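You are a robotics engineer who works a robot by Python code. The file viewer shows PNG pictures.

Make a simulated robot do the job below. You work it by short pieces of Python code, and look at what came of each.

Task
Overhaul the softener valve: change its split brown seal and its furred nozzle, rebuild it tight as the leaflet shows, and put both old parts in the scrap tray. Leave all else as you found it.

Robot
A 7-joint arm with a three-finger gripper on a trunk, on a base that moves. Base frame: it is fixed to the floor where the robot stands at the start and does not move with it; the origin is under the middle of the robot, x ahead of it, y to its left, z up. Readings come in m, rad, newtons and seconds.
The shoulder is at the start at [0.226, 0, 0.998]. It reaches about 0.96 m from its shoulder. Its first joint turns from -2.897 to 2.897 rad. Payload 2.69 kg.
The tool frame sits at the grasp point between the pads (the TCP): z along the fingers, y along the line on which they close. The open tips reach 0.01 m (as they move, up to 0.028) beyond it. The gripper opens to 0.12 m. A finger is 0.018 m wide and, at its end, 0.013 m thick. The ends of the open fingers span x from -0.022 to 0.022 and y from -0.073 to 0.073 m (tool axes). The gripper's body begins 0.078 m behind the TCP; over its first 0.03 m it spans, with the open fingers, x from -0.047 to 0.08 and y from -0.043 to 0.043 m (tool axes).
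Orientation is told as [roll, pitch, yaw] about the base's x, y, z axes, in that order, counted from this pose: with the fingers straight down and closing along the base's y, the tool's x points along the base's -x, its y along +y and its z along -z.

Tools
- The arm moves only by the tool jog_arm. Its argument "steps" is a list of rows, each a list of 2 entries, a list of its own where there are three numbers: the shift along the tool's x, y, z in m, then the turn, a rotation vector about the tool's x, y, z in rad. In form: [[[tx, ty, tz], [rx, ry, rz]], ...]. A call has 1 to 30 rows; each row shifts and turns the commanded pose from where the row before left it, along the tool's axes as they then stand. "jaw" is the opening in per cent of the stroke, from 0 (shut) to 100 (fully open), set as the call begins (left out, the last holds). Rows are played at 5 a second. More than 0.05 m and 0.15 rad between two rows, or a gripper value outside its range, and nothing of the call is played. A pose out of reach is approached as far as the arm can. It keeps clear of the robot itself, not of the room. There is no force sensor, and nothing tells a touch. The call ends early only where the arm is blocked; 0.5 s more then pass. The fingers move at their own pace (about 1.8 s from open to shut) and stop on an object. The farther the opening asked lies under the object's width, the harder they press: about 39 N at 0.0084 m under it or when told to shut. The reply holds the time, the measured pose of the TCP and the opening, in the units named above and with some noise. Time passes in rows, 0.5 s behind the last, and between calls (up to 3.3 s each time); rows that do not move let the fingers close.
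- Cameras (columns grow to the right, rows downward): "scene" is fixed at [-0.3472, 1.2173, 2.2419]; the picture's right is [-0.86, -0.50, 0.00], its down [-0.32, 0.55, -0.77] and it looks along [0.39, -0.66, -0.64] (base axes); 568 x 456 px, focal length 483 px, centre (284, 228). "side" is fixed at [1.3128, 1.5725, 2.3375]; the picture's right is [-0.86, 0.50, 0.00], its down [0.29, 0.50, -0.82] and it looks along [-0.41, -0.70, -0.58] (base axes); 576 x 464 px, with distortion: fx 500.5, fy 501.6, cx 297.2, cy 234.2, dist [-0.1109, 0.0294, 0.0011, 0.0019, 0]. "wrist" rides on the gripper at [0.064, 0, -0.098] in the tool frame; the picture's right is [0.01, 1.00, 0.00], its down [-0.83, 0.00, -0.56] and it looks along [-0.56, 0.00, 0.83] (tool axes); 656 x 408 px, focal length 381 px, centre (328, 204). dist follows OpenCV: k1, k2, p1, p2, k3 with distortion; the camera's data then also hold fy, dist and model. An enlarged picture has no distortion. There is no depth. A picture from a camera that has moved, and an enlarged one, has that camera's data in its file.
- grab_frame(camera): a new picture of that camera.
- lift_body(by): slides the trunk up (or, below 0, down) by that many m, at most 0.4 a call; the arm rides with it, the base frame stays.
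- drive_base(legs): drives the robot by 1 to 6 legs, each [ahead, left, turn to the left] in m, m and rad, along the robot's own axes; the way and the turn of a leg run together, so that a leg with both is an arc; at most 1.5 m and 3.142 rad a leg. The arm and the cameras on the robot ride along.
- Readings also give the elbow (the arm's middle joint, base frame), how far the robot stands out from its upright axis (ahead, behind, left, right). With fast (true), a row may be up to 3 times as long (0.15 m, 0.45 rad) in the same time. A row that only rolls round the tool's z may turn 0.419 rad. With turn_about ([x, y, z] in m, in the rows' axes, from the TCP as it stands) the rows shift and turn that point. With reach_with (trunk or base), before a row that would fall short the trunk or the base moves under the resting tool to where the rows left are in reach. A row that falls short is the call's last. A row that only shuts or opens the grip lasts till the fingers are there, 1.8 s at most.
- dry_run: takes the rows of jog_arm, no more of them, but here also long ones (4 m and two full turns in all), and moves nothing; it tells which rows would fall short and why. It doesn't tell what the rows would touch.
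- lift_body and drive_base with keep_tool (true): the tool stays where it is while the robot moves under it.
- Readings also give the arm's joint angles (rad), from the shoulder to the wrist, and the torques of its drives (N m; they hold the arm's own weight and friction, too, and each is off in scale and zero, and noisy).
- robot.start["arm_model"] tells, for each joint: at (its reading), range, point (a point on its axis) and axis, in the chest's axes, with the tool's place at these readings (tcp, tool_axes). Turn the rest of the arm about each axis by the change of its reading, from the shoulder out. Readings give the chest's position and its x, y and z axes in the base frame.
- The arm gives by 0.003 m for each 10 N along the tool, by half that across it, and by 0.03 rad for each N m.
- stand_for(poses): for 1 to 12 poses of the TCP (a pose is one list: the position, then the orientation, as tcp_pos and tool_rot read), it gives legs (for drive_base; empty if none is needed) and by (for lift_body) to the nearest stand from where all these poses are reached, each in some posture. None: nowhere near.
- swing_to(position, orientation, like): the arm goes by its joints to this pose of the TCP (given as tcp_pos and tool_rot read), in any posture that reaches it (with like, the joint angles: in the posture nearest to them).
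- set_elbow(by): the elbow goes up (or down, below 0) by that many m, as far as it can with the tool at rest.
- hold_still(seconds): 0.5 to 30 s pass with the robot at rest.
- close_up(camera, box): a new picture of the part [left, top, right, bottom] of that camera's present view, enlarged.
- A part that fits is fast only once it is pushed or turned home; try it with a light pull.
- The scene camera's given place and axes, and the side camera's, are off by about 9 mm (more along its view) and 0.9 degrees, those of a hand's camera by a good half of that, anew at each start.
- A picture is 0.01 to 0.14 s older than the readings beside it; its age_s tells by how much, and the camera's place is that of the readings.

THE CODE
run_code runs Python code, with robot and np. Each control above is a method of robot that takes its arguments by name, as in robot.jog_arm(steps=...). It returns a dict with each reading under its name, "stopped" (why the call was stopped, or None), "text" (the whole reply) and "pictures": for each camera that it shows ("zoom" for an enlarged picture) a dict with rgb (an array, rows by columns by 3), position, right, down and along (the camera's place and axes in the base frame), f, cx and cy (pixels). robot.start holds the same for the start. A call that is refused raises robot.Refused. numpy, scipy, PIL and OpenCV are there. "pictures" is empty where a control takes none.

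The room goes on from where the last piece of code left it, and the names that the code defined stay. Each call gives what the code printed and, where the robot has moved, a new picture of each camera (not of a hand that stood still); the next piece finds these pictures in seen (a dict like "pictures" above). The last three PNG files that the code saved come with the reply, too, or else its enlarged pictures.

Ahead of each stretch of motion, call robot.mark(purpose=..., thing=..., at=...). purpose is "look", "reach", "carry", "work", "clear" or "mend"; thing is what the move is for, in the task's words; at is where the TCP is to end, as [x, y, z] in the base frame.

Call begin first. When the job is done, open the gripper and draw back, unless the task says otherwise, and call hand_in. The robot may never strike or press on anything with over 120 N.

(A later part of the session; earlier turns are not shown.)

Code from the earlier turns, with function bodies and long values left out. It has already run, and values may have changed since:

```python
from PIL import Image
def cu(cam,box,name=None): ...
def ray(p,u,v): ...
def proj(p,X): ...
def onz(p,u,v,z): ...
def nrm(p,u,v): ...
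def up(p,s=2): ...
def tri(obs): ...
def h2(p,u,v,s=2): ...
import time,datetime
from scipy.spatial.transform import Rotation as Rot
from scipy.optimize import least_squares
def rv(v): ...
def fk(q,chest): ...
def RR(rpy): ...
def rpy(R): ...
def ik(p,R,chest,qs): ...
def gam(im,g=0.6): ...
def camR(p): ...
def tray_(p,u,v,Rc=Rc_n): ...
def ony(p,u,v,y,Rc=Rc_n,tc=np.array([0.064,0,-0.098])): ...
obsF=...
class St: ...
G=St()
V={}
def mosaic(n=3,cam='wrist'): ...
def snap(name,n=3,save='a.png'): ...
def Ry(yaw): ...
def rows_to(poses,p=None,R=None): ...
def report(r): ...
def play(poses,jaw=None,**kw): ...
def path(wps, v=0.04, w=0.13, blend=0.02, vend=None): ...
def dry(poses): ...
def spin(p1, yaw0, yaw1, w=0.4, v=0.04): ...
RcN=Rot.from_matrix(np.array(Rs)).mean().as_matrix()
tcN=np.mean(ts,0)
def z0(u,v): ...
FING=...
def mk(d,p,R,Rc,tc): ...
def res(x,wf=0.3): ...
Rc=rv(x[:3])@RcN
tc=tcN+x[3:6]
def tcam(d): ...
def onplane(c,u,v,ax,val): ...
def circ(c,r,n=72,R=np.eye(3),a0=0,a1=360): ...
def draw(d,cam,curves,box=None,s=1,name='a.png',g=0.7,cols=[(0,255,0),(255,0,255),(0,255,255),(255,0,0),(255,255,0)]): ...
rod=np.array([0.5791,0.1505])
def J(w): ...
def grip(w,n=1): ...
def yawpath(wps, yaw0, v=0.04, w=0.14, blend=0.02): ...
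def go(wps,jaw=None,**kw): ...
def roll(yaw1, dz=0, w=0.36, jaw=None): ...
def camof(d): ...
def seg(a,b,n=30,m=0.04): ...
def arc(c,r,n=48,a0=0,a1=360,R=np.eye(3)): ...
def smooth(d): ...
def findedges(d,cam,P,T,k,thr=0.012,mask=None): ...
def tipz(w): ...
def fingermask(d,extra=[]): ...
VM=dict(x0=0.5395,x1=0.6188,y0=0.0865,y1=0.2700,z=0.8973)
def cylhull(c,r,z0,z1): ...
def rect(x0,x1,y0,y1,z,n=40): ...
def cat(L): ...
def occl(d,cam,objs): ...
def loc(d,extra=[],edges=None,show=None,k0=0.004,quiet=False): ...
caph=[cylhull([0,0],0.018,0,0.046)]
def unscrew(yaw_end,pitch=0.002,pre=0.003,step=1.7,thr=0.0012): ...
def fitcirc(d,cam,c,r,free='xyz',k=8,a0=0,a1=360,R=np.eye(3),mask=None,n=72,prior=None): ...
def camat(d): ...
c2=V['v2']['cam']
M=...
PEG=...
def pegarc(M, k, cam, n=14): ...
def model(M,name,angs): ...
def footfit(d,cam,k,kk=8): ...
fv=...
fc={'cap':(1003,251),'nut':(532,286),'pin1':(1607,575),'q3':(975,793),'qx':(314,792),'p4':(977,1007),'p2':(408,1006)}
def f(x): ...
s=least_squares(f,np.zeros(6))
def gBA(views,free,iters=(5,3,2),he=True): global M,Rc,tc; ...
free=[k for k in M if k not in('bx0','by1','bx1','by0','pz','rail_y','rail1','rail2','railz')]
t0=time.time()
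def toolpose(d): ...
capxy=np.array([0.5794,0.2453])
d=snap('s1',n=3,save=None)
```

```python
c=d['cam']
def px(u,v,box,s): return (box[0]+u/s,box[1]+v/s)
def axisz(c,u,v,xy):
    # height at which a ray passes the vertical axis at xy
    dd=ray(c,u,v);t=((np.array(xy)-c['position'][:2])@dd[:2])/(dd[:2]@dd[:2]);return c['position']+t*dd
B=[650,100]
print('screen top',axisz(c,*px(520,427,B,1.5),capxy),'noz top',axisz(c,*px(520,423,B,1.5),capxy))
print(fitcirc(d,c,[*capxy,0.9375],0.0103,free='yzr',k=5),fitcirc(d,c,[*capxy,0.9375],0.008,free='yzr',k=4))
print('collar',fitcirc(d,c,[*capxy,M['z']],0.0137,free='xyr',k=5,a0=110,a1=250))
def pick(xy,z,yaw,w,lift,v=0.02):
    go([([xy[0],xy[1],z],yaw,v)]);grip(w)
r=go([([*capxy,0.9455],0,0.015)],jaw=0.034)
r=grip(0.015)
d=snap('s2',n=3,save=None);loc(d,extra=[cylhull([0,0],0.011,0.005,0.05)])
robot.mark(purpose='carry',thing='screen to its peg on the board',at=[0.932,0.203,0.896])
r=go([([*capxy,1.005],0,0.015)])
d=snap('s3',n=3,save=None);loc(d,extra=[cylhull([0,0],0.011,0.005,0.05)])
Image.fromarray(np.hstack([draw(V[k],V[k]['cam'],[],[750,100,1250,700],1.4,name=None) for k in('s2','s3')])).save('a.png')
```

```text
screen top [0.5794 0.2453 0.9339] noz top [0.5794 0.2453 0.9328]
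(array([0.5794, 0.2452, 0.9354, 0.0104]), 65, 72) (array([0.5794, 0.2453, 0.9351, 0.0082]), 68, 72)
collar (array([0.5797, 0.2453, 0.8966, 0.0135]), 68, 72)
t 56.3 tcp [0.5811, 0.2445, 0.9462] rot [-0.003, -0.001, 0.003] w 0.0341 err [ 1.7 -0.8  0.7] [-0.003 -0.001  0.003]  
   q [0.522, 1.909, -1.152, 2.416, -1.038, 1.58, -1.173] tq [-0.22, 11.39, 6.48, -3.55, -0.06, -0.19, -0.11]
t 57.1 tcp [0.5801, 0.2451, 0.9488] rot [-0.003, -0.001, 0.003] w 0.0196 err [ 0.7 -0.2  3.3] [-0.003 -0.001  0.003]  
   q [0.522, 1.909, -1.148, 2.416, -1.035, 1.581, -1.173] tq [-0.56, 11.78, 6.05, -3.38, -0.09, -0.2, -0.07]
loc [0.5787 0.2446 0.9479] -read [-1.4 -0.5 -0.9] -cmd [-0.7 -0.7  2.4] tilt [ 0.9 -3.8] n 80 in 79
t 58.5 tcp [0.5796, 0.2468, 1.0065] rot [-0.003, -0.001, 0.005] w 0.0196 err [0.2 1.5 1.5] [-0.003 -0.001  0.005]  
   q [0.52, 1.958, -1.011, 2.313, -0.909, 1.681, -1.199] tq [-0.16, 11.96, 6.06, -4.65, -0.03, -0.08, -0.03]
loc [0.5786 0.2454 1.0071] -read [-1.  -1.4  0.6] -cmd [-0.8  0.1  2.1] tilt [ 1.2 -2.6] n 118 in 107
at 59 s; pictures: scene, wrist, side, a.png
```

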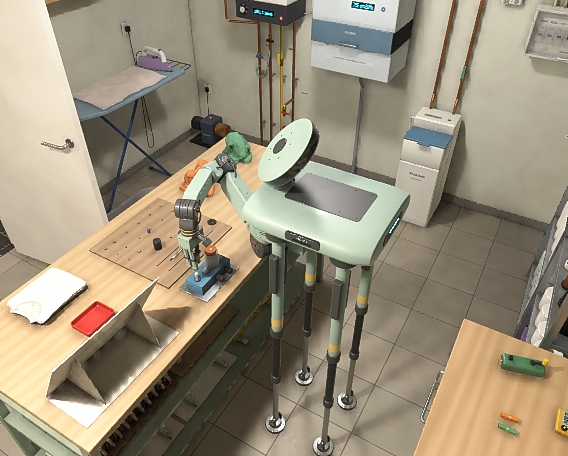

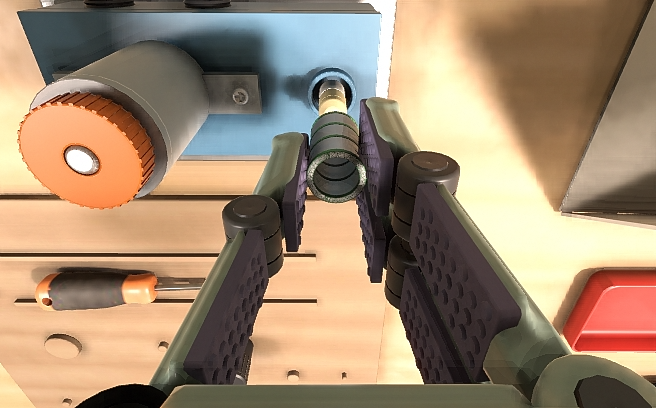

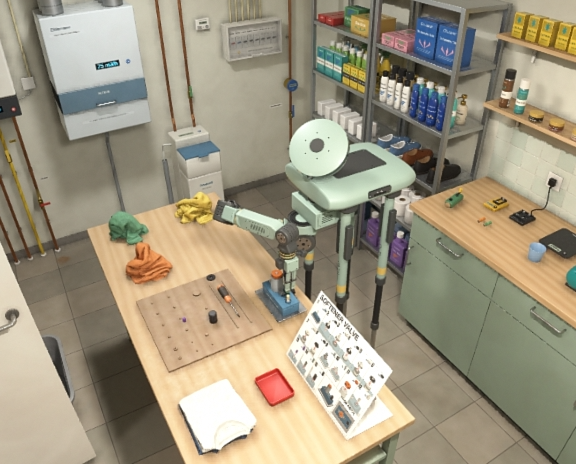

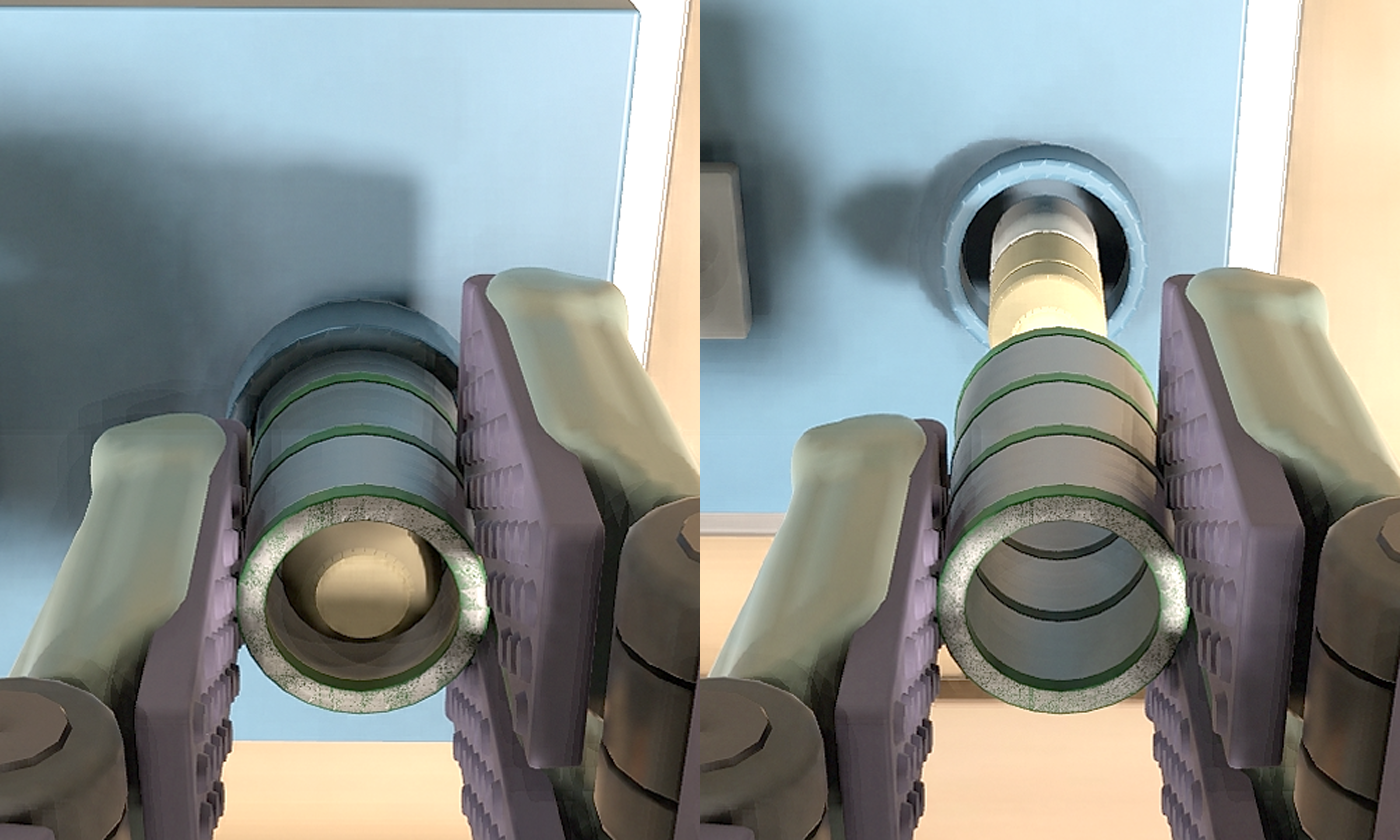

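```python
G.busy={'cap'};G.bocc=[cylhull([0.877,0.143],0.018,0.846,0.894),cylhull([0.982,0.085],0.012,0.846,0.872)]
def locb(d,extra=[],show=None,k0=0.003):
    cam=camof(d);L=[]
    for k in PEG:
        if k in G.busy: continue
        c_,a=pegarc(M,k,cam);L.append(arc(c_,M[PEG[k][2]],16,a-65,a+65))
    o=G.occ;G.occ=G.bocc
    try: return loc(d,extra,edges=L,show=show,k0=k0)
    finally: G.occ=o
def peg(k): return np.array([M[k+'x'],M[k+'y']])
print(fitcirc(V['s3'],tcam(V['s3']),[0,0,0.0127],0.0104,free='xy',k=8),fitcirc(V['s3'],tcam(V['s3']),[0,0,0.051],0.0104,free='xy',k=8,a0=-70,a1=70))
scrh=[cylhull([0,0],0.011,0.01,0.053)]
r=go([([0.70,0.235,1.0],0),([0.91,0.208,0.97],0),([*peg('scr'),0.925],0,0.025)])
d=snap('s4',n=3,save=None);locb(d,scrh)
draw(d,d['cam'],[circ([*peg('scr'),M['bz']],0.0068),circ([*peg('pin1'),M['bz']],0.0023),circ([*peg('pin3'),M['bz']],0.0023)],[600,100,1700,900],1.2);
```

```text
(array([-0.0007,  0.0007,  0.0127,  0.0104]), 54, 72) (array([-0.0007,  0.0009,  0.051 ,  0.0104]), 72, 72)
t 61.3 tcp [0.9292, 0.2031, 0.9235] rot [-0.001, 0.001, 0.002] w 0.0196 err [-2.7  0.  -1.5] [-0.001  0.001  0.002]  
   q [0.461, 1.763, -1.449, 1.459, -1.391, 1.712, -2.117] tq [0.18, 20.98, 8.68, -0.75, -0.16, -0.25, 0.01]
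loc [0.9314 0.2031 0.9236] -read [2.2 0.  0.1] -cmd [-0.5  0.1 -1.4] tilt [-1.9  1.1] n 79 in 77
at 61 s; pictures: scene, wrist, side, a.png
```

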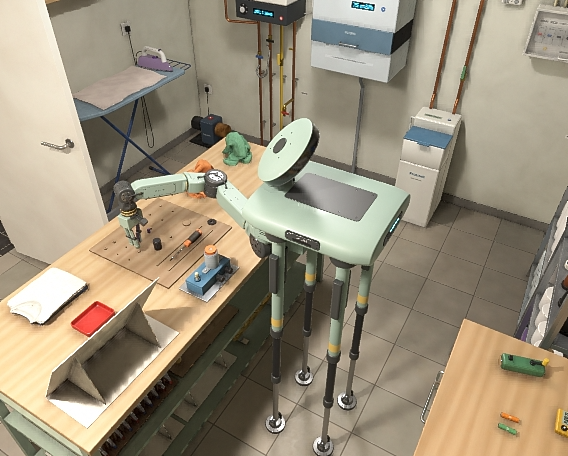

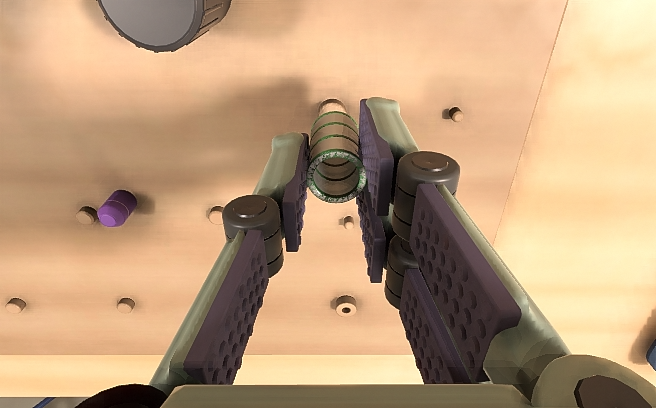

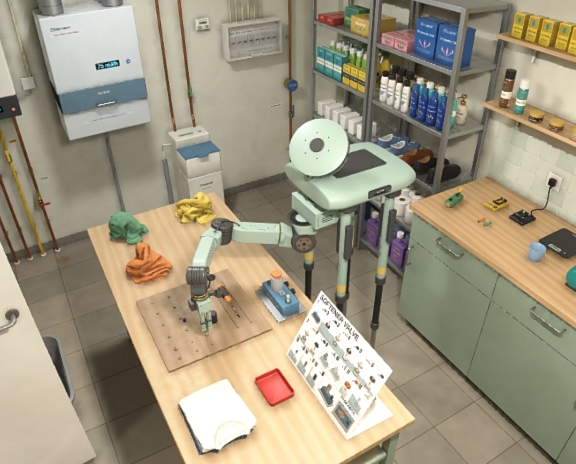

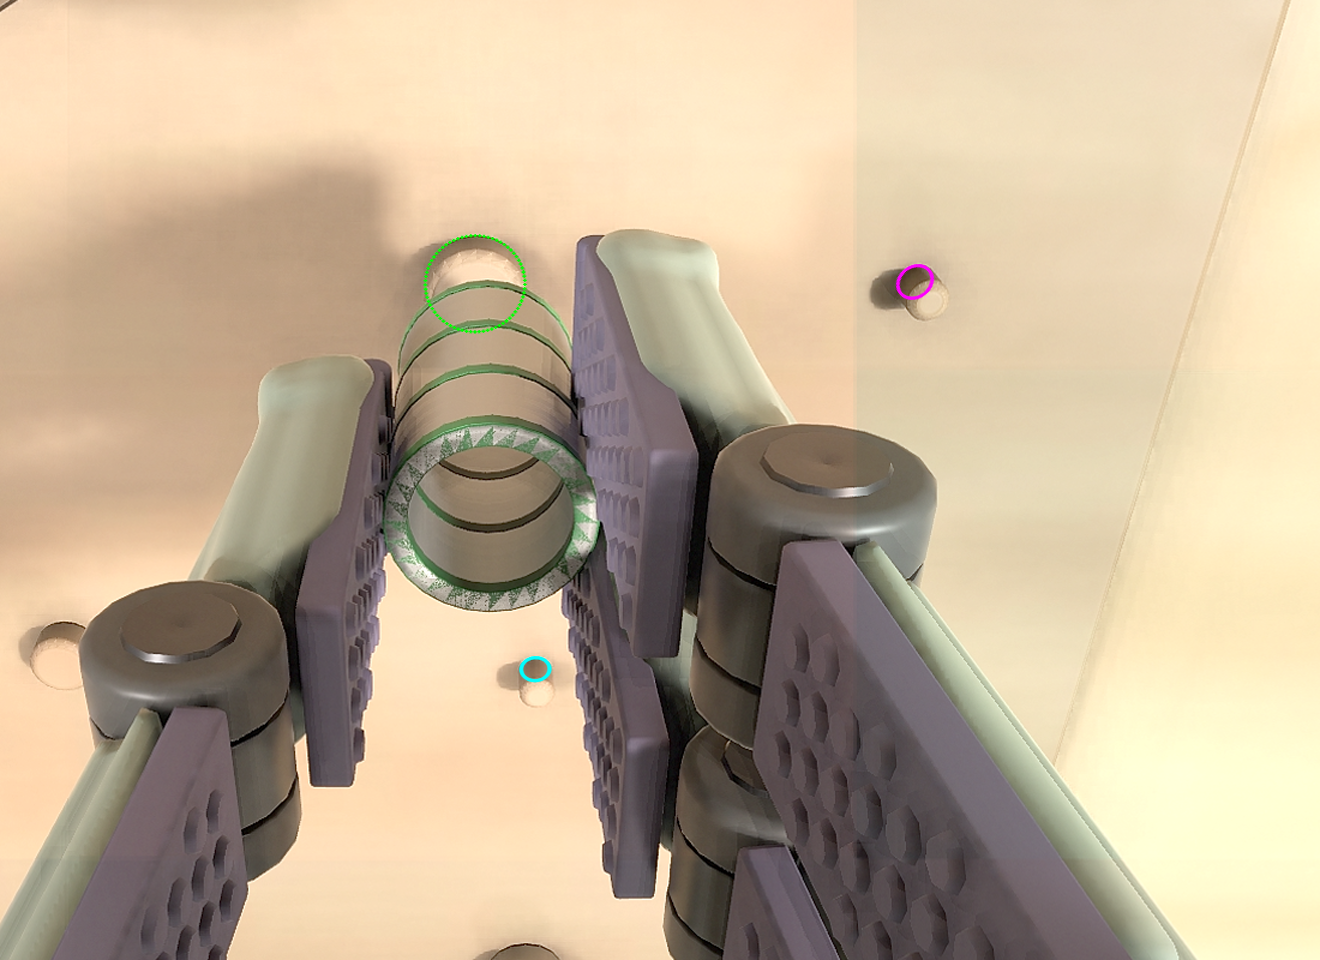

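```python
def delta(d,pt_tool,target):
    p,R=d['tp'];w=p+R@np.array(pt_tool);e=np.array(target)-w;print('part',w,'need',np.round(e*1000,1));return e
e=delta(d,[-0.0007,0.0009,0.0513],[*peg('scr'),M['bz']])
r=go([(G.p+[e[0],e[1],-0.012],0,0.012),([G.p[0]+e[0],G.p[1]+e[1],0.8965],0,0.008)])
d=snap('s5',n=2,save=None);G.busy.add('scr');locb(d,scrh);e=delta(d,[-0.0007,0.0009,0.0513],[*peg('scr'),M['bz']])
print(fitcirc(d,tcam(d),[0,0,0.0127],0.0104,free='xy',k=8))
```

```text
part [0.932  0.2041 0.8723] need [ -0.2  -1.  -26.3]
t 62.7 tcp [0.93, 0.2018, 0.8986] rot [-0.001, -0.001, 0.002] w 0.0196 err [-1.7 -0.3  2.1] [-0.001 -0.001  0.002]  
   q [0.469, 1.73, -1.478, 1.489, -1.421, 1.676, -2.105] tq [-0.4, 20.7, 7.92, -0.57, 0.06, -0.28, -0.1]
loc [0.9303 0.203  0.8975] -read [ 0.3  1.2 -1.1] -cmd [-1.4  1.   1. ] tilt [0.6 0.3] n 41 in 41
part [0.931  0.2039 0.8462] need [ 0.8 -0.9 -0.2]
(array([-0.0008,  0.0008,  0.0127,  0.0104]), 59, 72)
at 63 s; pictures: scene, wrist, side, 268_zoom.png, 269_zoom.png, 270_zoom.png
```

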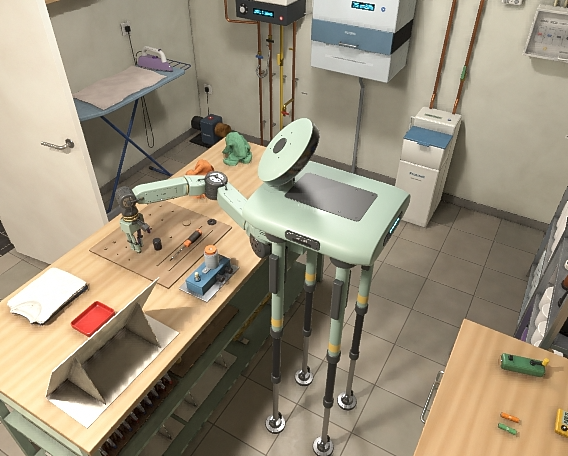

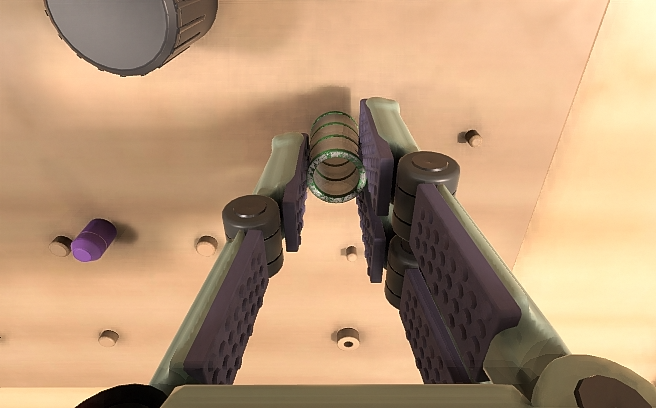

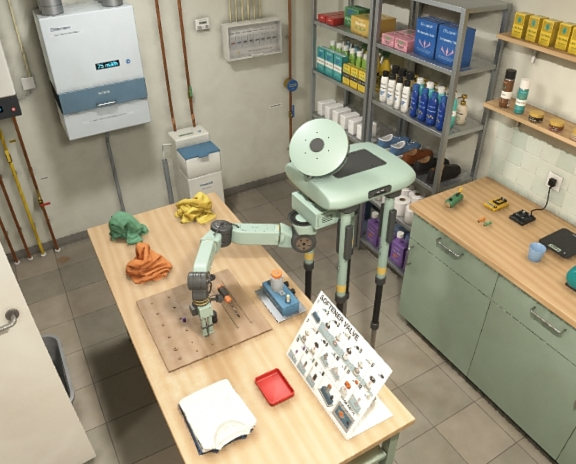

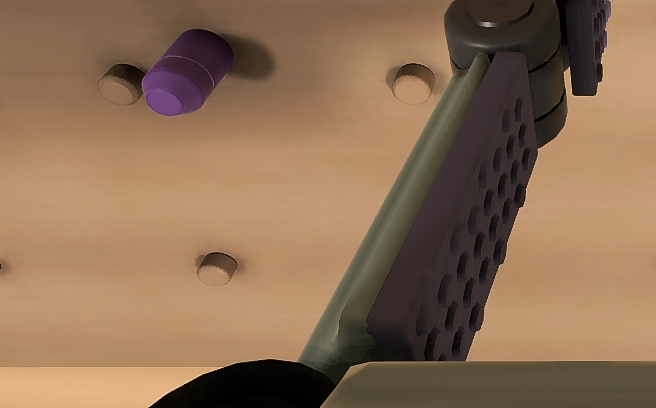

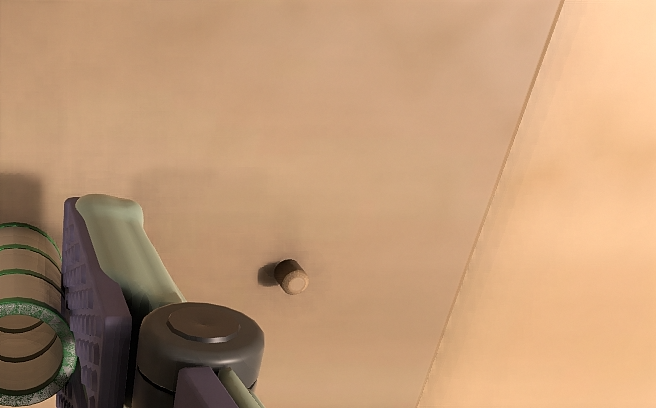

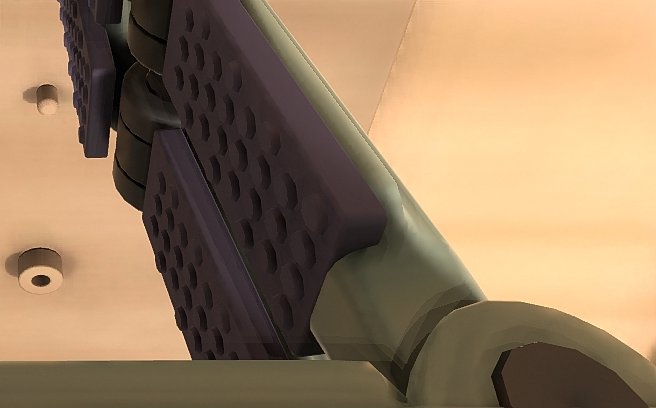

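```python
robot.mark(purpose='clear',thing='screen',at=[0.931,0.203,0.95])
r=grip(0.032)
G.bocc.append(cylhull(peg('scr'),0.012,0.846,0.886))
robot.mark(purpose='reach',thing='furred nozzle',at=[*capxy,0.948])
r=go([([*G.p[:2],0.945],0,0.03),([0.84,0.225,0.995],0),([0.62,0.2453,1.0],0),([*capxy,0.98],0)])
d=snap('n1',n=3,save=None);loc(d)
B=[800,200];draw(d,d['cam'],[],[800,200,1200,550],2.5,name='a.png');
p=cu('side',[275,280,305,310],'b.png')
```

```text
t 63.3 tcp [0.9297, 0.2025, 0.8959] rot [-0.001, 0.001, 0.002] w 0.0316 err [-2.   0.4 -0.6] [-0.001  0.001  0.002]  
   q [0.469, 1.728, -1.478, 1.489, -1.419, 1.676, -2.107] tq [-0.23, 20.98, 9.28, -0.87, -0.03, -0.15, -0.06]
t 66.1 tcp [0.578, 0.245, 0.9788] rot [-0.001, -0.001, 0.001] w 0.0316 err [-1.4 -0.3 -1.2] [-0.001 -0.001  0.001]  
   q [0.525, 1.934, -1.07, 2.368, -0.965, 1.63, -1.183] tq [-0.24, 11.59, 5.51, -4.27, 0.03, -0.05, -0.12]
loc [0.578  0.245  0.9787] -read [-0.  -0.  -0.1] -cmd [-1.4 -0.3 -1.3] tilt [ 1.3 -1.1] n 99 in 91
at 66 s; pictures: scene, wrist, side, a.png, b.png
```

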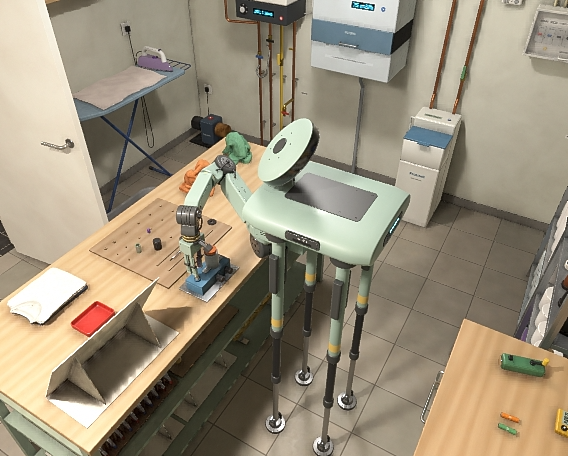

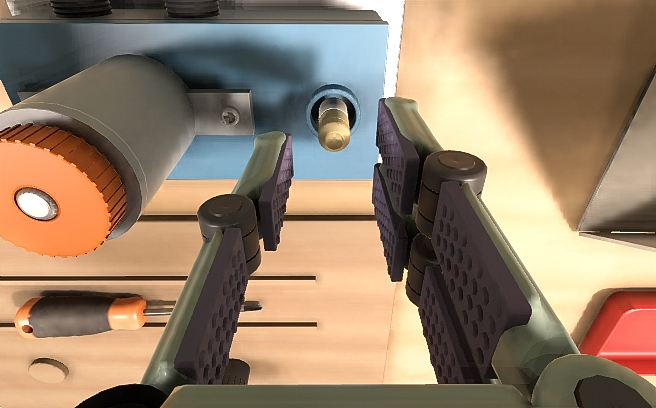

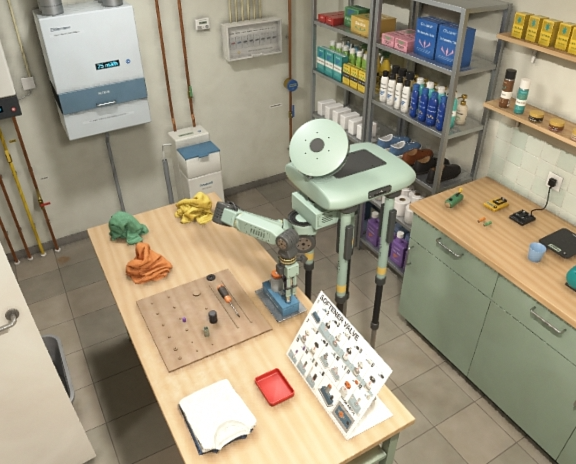

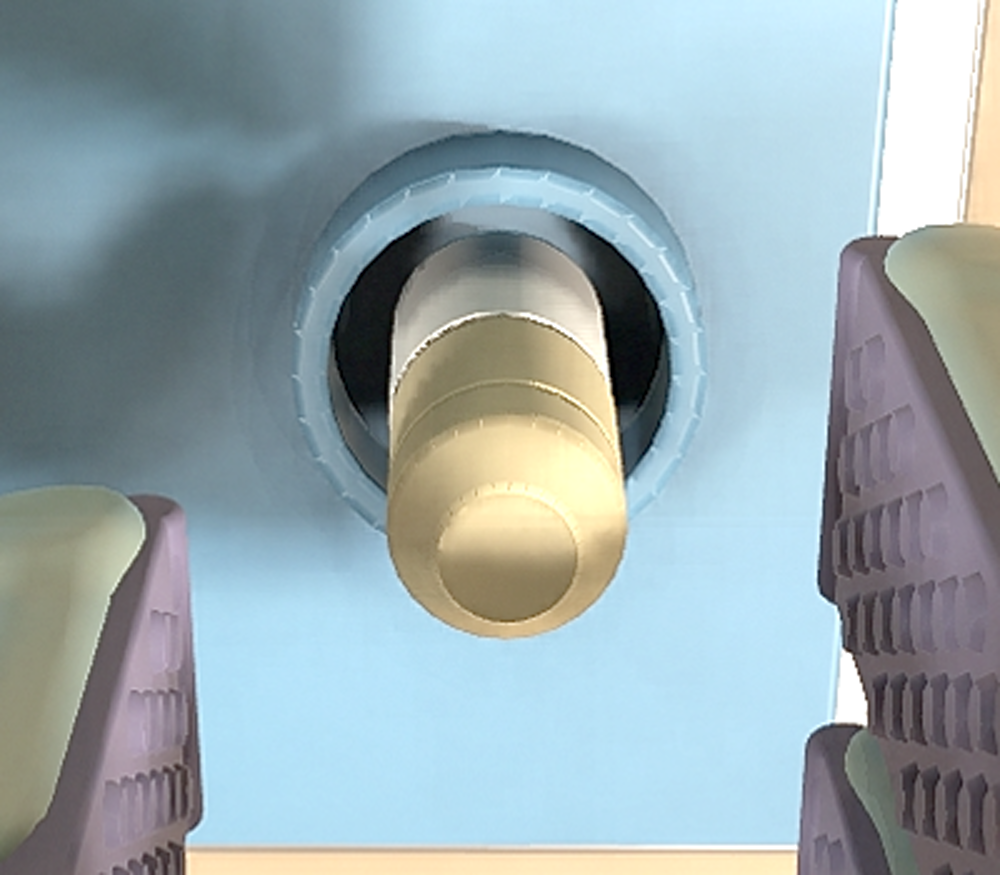

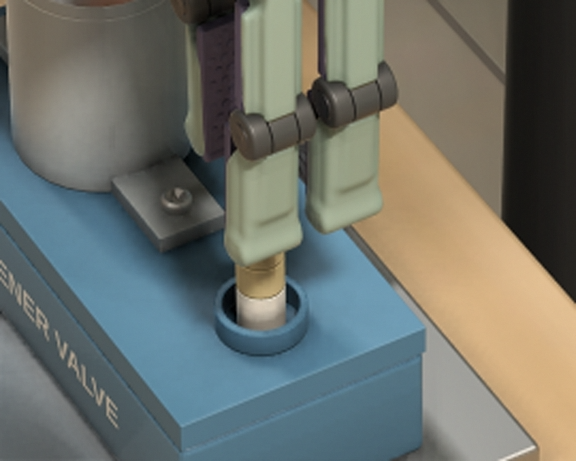

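```python
c=d['cam']
for nm,uv,r_ in [('throat foot',(503,231),0.007),('joint',(505,315),0.007),('ring',(505,381),0.007),('shoulder',(505,420),0.007),('top',(508,557),0),('collar top',(503,168),0.0135)]:
    print(nm,axisz(c,*px(*uv,B,2.5),capxy-[r_,0]))
print(fitcirc(d,c,[*capxy,0.929],0.007,free='yzr',k=4,a0=-90,a1=90))
r=go([([capxy[0]+0.0005,capxy[1]-0.0004,0.9455],0,0.012)],jaw=0.027)
r=grip(0.007)
nozh=[cylhull([0,0],0.008,0.008,0.036)]
d=snap('n2',n=3,save=None);loc(d,extra=nozh)
robot.mark(purpose='carry',thing='furred nozzle to the scrap tray',at=[0.80,0.545,0.88])
r=go([([*G.p[:2],0.995],0,0.012)])
d=snap('n3',n=3,save=None);loc(d,extra=nozh)
Image.fromarray(np.hstack([draw(V[k],V[k]['cam'],[],[820,150,1180,650],1.8,name=None) for k in('n2','n3')])).save('a.png')
```

```text
throat foot [0.5724 0.2456 0.8976]
joint [0.5724 0.2455 0.9134]
ring [0.5724 0.2454 0.9243]
shoulder [0.5724 0.2453 0.9302]
top [0.5794 0.2455 0.9331]
collar top [0.5659 0.2454 0.9054]
(array([0.5794, 0.2455, 0.9293, 0.0069]), 72, 72)
t 67.3 tcp [0.5806, 0.2458, 0.9469] rot [-0.001, 0.001, 0.001] w 0.0263 err [0.7 0.9 1.4] [-0.001  0.001  0.001]  
   q [0.524, 1.902, -1.154, 2.417, -1.044, 1.581, -1.171] tq [-0.57, 11.61, 5.99, -3.56, -0.16, -0.24, 0.04]
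t 68.4 tcp [0.5801, 0.2455, 0.9466] rot [-0.001, 0.001, 0.001] w 0.0128 err [0.2 0.6 1.1] [-0.001  0.001  0.001]  
   q [0.524, 1.902, -1.15, 2.417, -1.042, 1.583, -1.171] tq [-0.31, 11.77, 5.99, -3.58, -0.17, -0.16, -0.05]
loc [0.5796 0.2446 0.9469] -read [-0.5 -0.9  0.3] -cmd [-0.3 -0.3  1.4] tilt [-0.3 -2. ] n 82 in 81
t 69.9 tcp [0.5811, 0.2469, 0.9969] rot [-0.001, 0.001, 0.001] w 0.0128 err [1.2 2.  1.9] [-0.001  0.001  0.001]  
   q [0.52, 1.944, -1.035, 2.334, -0.934, 1.663, -1.194] tq [-1.07, 12.02, 5.64, -4.18, -0.05, -0.04, -0.01]
loc [0.5795 0.2455 0.9958] -read [-1.6 -1.4 -1.1] -cmd [-0.4  0.6  0.8] tilt [-0.1 -0.2] n 118 in 109
at 70 s; pictures: scene, wrist, side, a.png
```

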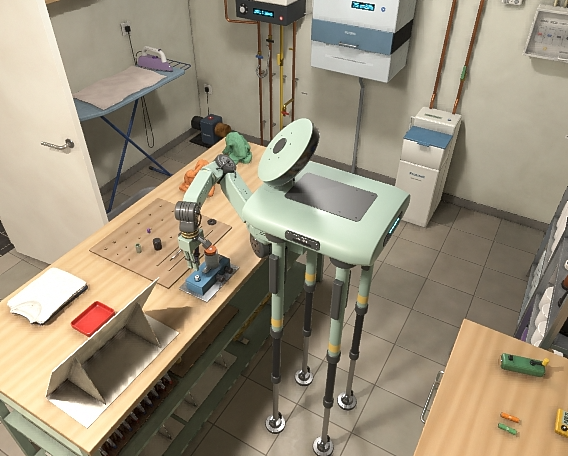

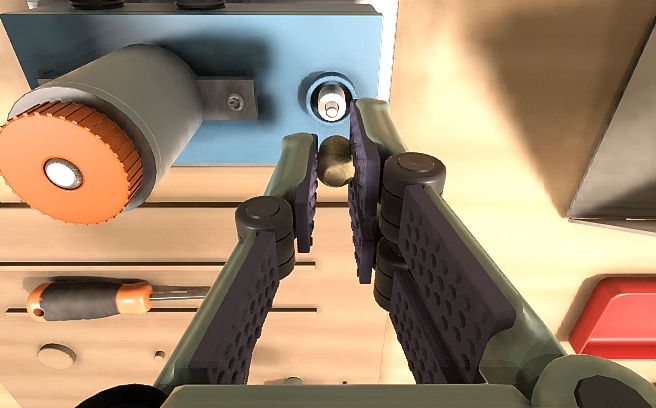

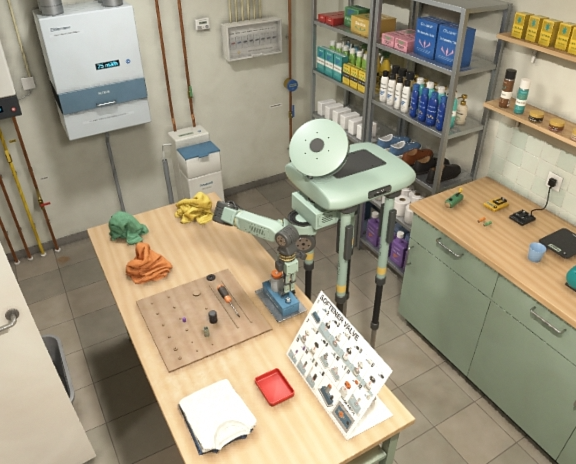

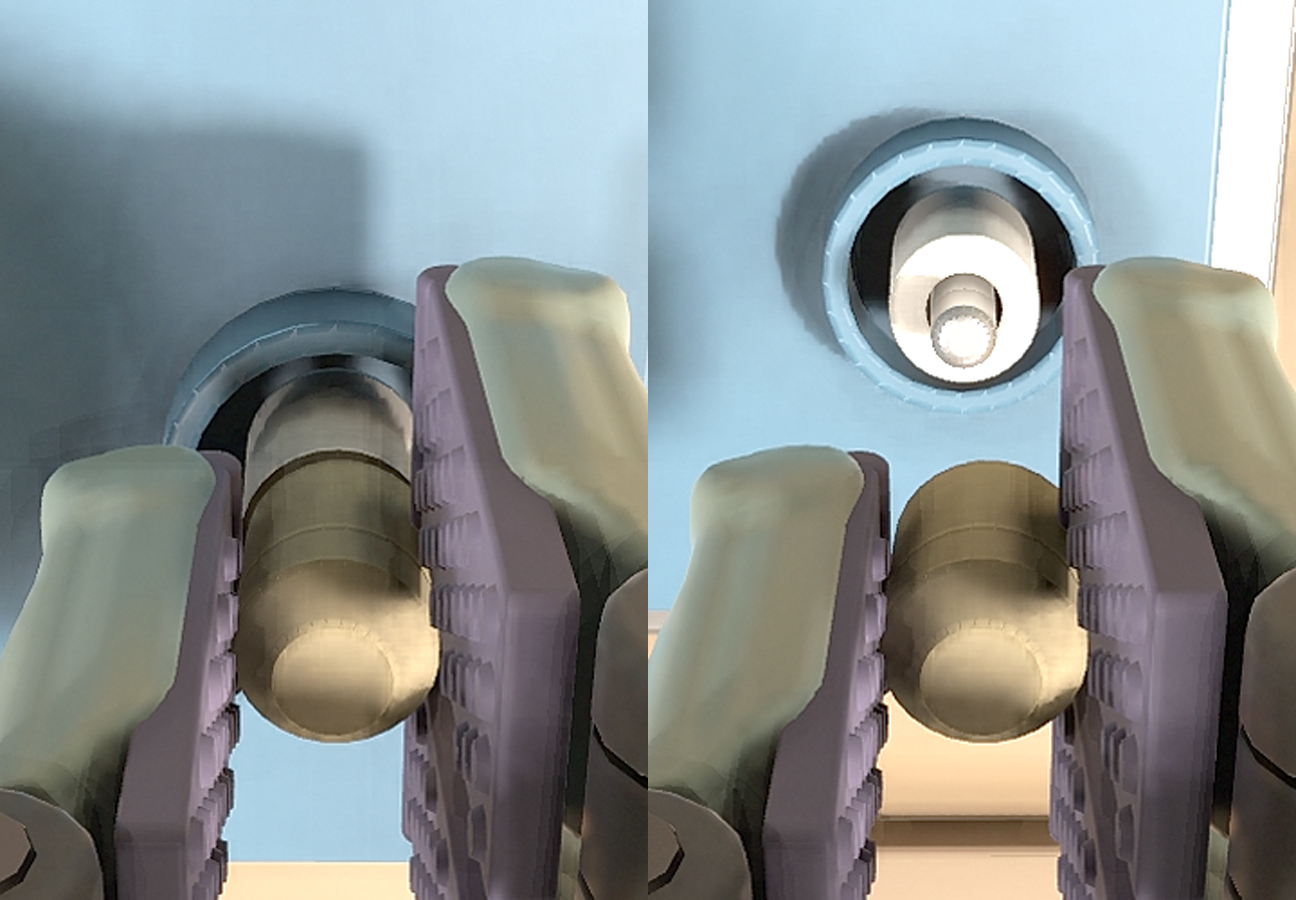

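```python
c=V['n3']['cam']
print([onplane(c,u*3,v*3,2,0.862) for u,v in [(605,276),(655,276),(567,345),(655,358)]])
print('pin',fitcirc(V['n3'],c,[*capxy,0.9235],0.003,free='yzr',k=3,a0=-90,a1=90),'throat',fitcirc(V['n3'],c,[*capxy,0.9134],0.007,free='xyr',k=3))
ps_=yawpath([([0.74,0.32,1.0],0.1),([0.805,0.50,0.96],0.3),([0.808,0.535,0.925],0.3,0.025)],G.yaw);dry(ps_)
r=go([([0.74,0.32,1.0],0.1),([0.805,0.50,0.96],0.3),([0.808,0.535,0.925],0.3,0.025)])
d=snap('n4',n=2);camof(d);
```

```text
[array([0.7459, 0.4811, 0.862 ]), array([0.7459, 0.524 , 0.862 ]), array([0.8403, 0.4816, 0.862 ]), array([0.8616, 0.5794, 0.862 ])]
pin (array([0.5794, 0.2453, 0.9265, 0.0019]), 36, 72) throat (array([0.5792, 0.2454, 0.9134, 0.007 ]), 67, 72)
every row is in reach
t 72.9 tcp [0.8095, 0.5346, 0.9247] rot [-0.002, -0.002, 0.297] w 0.0128 err [ 1.5 -0.4 -0.3] [-0.001 -0.002 -0.003]  
   q [-0.344, 1.782, -1.543, 1.009, -1.408, 1.707, -2.068] tq [-0.12, 24.93, 7.14, -0.51, -0.11, -0.2, 0.01]
at 73 s; pictures: scene, wrist, side, a.png
```

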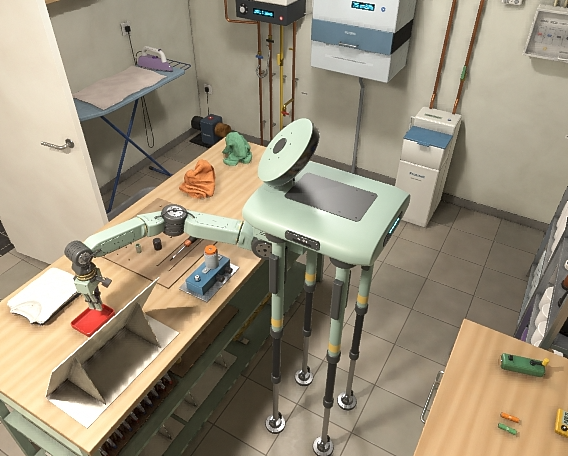

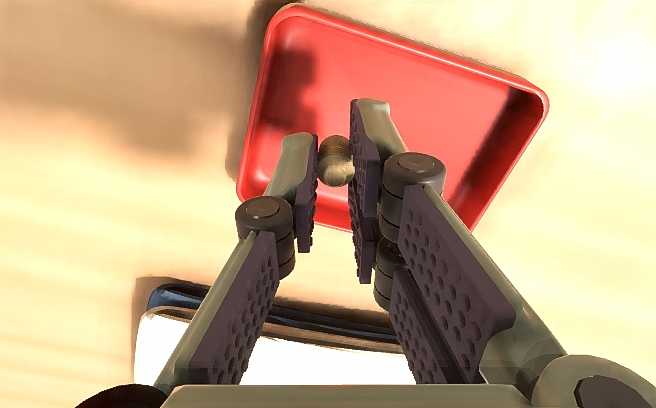

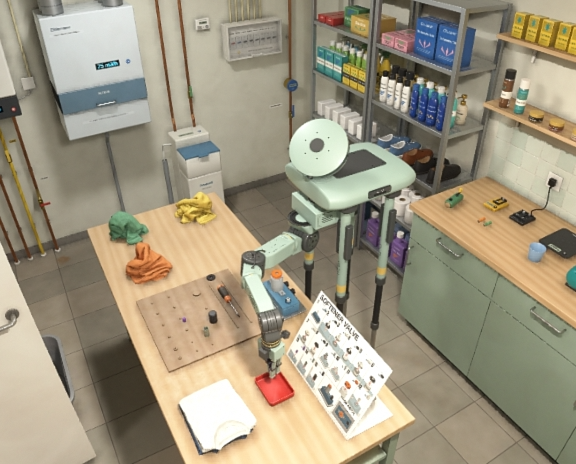

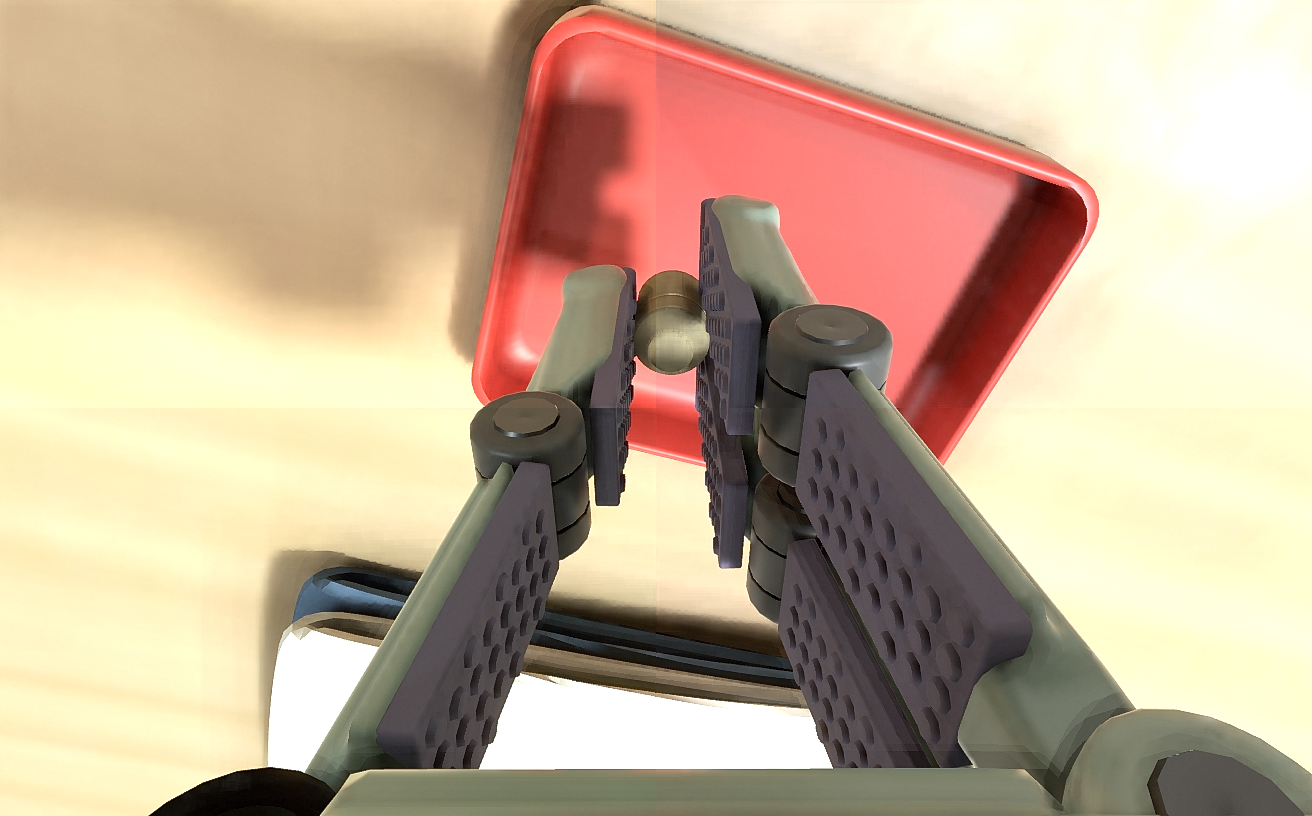

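```python
c=d['cam'];print([onplane(c,u,v,2,0.864) for u,v in [(590,5),(1098,200),(472,385),(945,460)]])
r=go([([0.805,0.58,0.905],0.3,0.025),([0.805,0.583,0.879],0.3,0.012)])
robot.mark(purpose='clear',thing='furred nozzle',at=[0.805,0.57,0.95])
r=grip(0.03)
rod=np.array([0.5794,0.1503])
robot.mark(purpose='reach',thing='orange knob',at=[*rod,0.999])
r=go([([0.805,0.58,0.93],0.3,0.03),([0.79,0.42,1.0],0.1),([0.70,0.27,1.045],-1.4),([0.60,0.165,1.055],-3.2),([*rod,1.04],-3.7)],jaw=0.062,w=0.3)
d=snap('k1',n=3,save=None);loc(d)
draw(d,d['cam'],[circ([*rod,0.981],0.022)],[500,0,1500,800],1,name='a.png');p=cu('side',[240,355,310,415],'b.png')
```

```text
[array([0.7671, 0.506 , 0.864 ]), array([0.7716, 0.6213, 0.864 ]), array([0.8588, 0.4983, 0.864 ]), array([0.8454, 0.6247, 0.864 ])]
t 74.5 tcp [0.8038, 0.5845, 0.8824] rot [-0.002, -0.002, 0.297] w 0.0128 err [-1.2  1.5  3.4] [-0.001 -0.002 -0.003]  
   q [-0.513, 1.717, -1.593, 0.789, -1.452, 1.658, -2.128] tq [-0.22, 26.9, 6.56, -0.07, -0.03, -0.18, -0.05]
t 75.3 tcp [0.8038, 0.5844, 0.8825] rot [-0.002, -0.002, 0.297] w 0.0296 err [-1.2  1.4  3.5] [-0.001 -0.002 -0.003]  
   q [-0.513, 1.717, -1.593, 0.791, -1.452, 1.658, -2.128] tq [-0.4, 26.67, 6.14, -0.51, -0.08, -0.14, 0.0]
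Traceback (most recent call last):
  File "code37", line 7, in <module>
    r=go([([0.805,0.58,0.93],0.3,0.03),([0.79,0.42,1.0],0.1),([0.70,0.27,1.045],-1.4),([0.60,0.165,1.055],-3.2),([*rod,1.04],-3.7)],jaw=0.062,w=0.3)
  File "code16", line 22, in go
    ps_=yawpath(wps,G.yaw,**kw);r=play(ps_,jaw=None if jaw is None else J(jaw));G.yaw=wps[-1][1];return r
                                  ~~~~^^^^^^^^^^^^^^^^^^^^^^^^^^^^^^^^^^^^^^^^^
  File "code10", line 43, in play
    r=robot.jog_arm(**a);G.p,G.R=np.array(ch_[-1][0],float),ch_[-1][1].copy()
Refused: row 7 steps farther than a row can; nothing moved
at 75 s; pictures: scene, wrist, side
```

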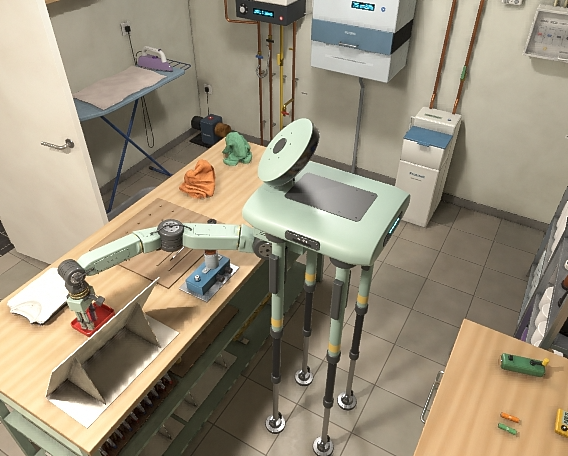

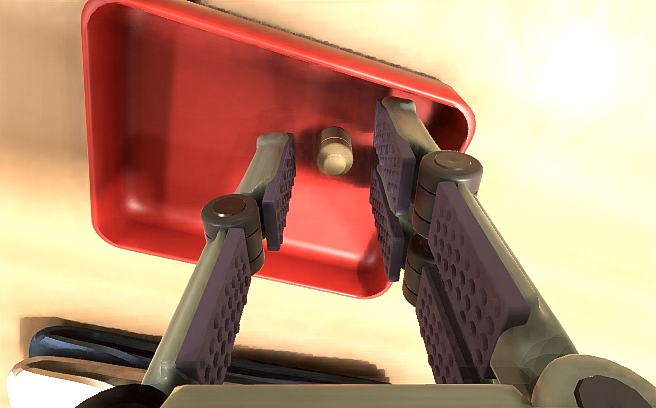

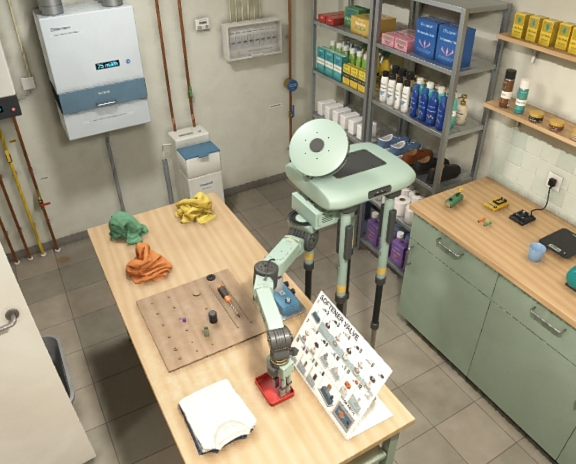

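```python
r=go([([0.805,0.58,0.93],0.3,0.03),([0.79,0.42,1.0],-0.1),([0.70,0.27,1.045],-1.0),([0.60,0.165,1.055],-2.0),([*rod,1.045],-2.4)],w=0.145)
d=snap('k1',n=3,save=None);loc(d)
for z in (0.981,):print(fitcirc(d,d['cam'],[*rod,z],0.0063,free='xy',k=4))
for k in ['v1','v2','v3','v4','s1','n1']: print(k,fitcirc(V[k],V[k]['cam'],[*rod,0.981],0.0063,free='xy',k=4))
draw(d,d['cam'],[circ([*rod,0.981],0.022),circ([*rod,0.968],0.022)],[500,0,1500,800],1,name='a.png');p=cu('side',[240,355,310,415],'b.png')
```

```text
t 80.3 tcp [0.5789, 0.1519, 1.0458] rot [0.002, -0.004, -2.406] w 0.0296 err [-0.5  1.6  0.8] [-0.004  0.002 -0.006]  
   q [0.963, 2.019, -0.794, 2.368, -0.705, 1.707, 0.918] tq [-0.13, 10.25, 4.22, -5.47, -0.02, -0.19, -0.04]
loc [0.5779 0.151  1.0446] -read [-1.  -0.9 -1.2] -cmd [-1.5  0.7 -0.4] tilt [-1.9 -4. ] n 68 in 54
(array([0.579 , 0.1502, 0.981 , 0.0063]), 55, 72)
v1 (array([0.58  , 0.1498, 0.981 , 0.0063]), 63, 72)
v2 (array([0.5793, 0.1501, 0.981 , 0.0063]), 51, 72)
v3 (array([0.5791, 0.1504, 0.981 , 0.0063]), 58, 72)
v4 (array([0.5791, 0.15  , 0.981 , 0.0063]), 50, 72)
s1 (array([0.5794, 0.1498, 0.981 , 0.0063]), 51, 72)
n1 (array([0.5794, 0.1499, 0.981 , 0.0063]), 52, 72)
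at 80 s; pictures: scene, wrist, side, a.png, b.png
```

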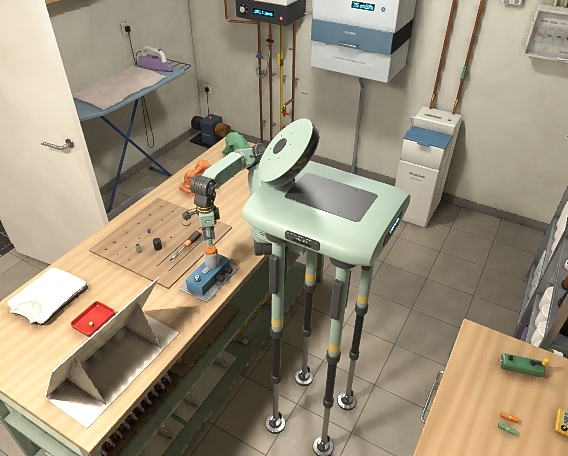

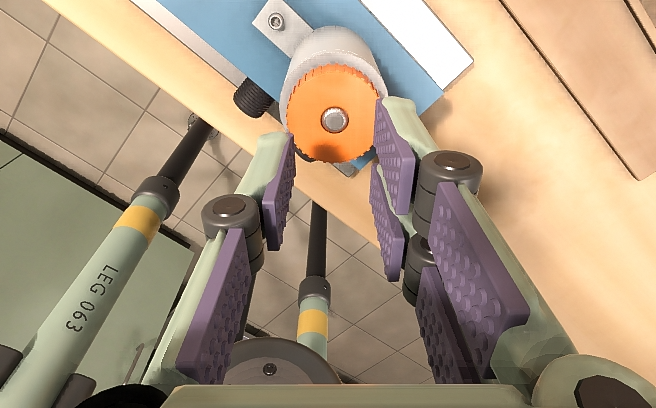

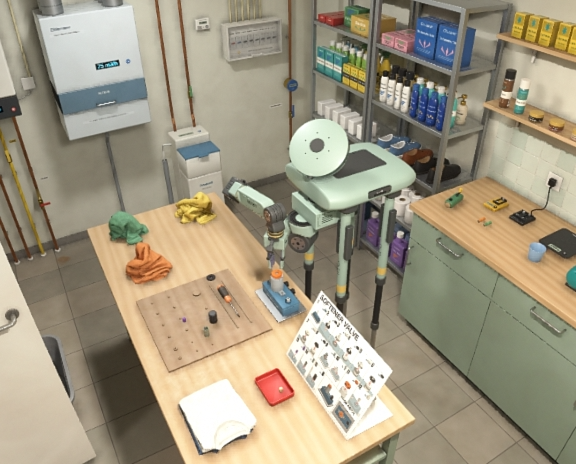

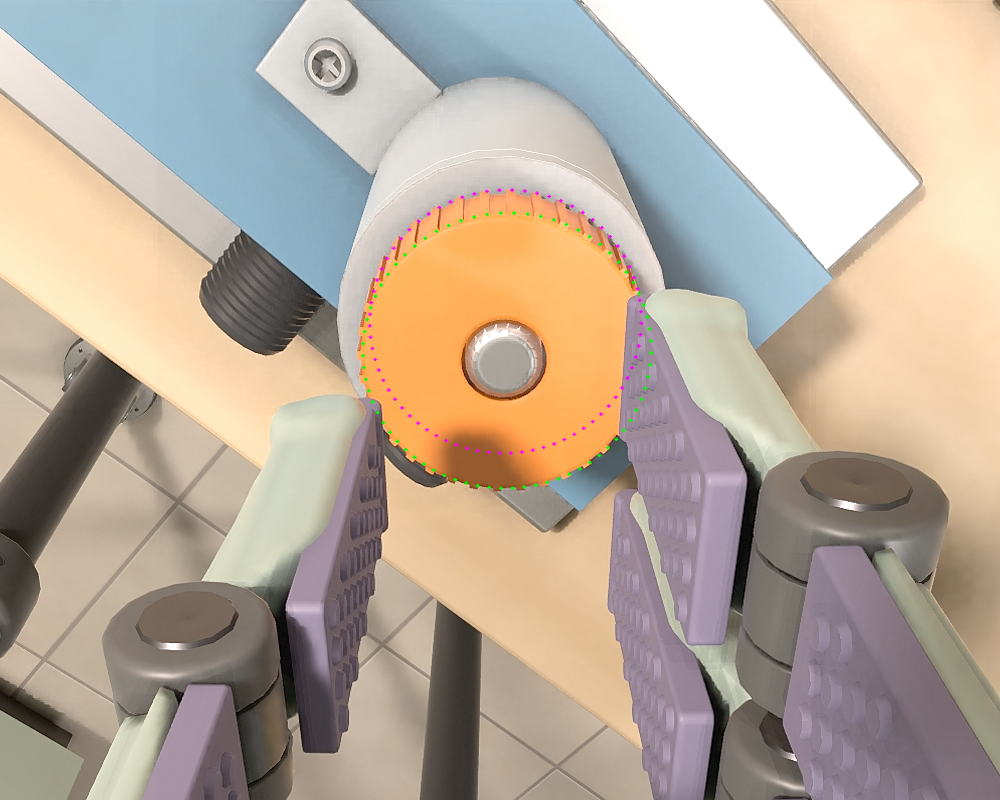

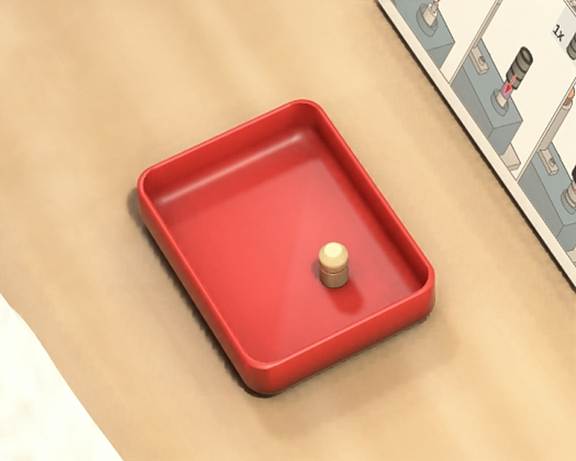

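```python
rod=np.array([0.5793,0.1502])
r=go([([*rod,1.0],-4.25)],jaw=0.058,w=0.145)
d=snap('k2',n=2,save=None);loc(d)
draw(d,d['cam'],[circ([*rod,0.981],0.022),circ([*rod,0.9675],0.0265)],[350,50,1000,550],1.5,name='a.png');
```

```text
t 83.4 tcp [0.5795, 0.1506, 1.0005] rot [0.005, -0.003, 2.035] w 0.0576 err [0.2 0.4 0.5] [0.    0.006 0.002]  
   q [1.021, 2.039, -0.897, 2.475, -0.768, 1.564, 2.726] tq [-0.44, 9.19, 4.43, -5.22, -0.05, -0.1, -0.04]
loc [0.5784 0.1504 0.9992] -read [-1.1 -0.2 -1.3] -cmd [-0.9  0.2 -0.8] tilt [-5.1  0.3] n 46 in 46
at 83 s; pictures: scene, wrist, side, a.png
```

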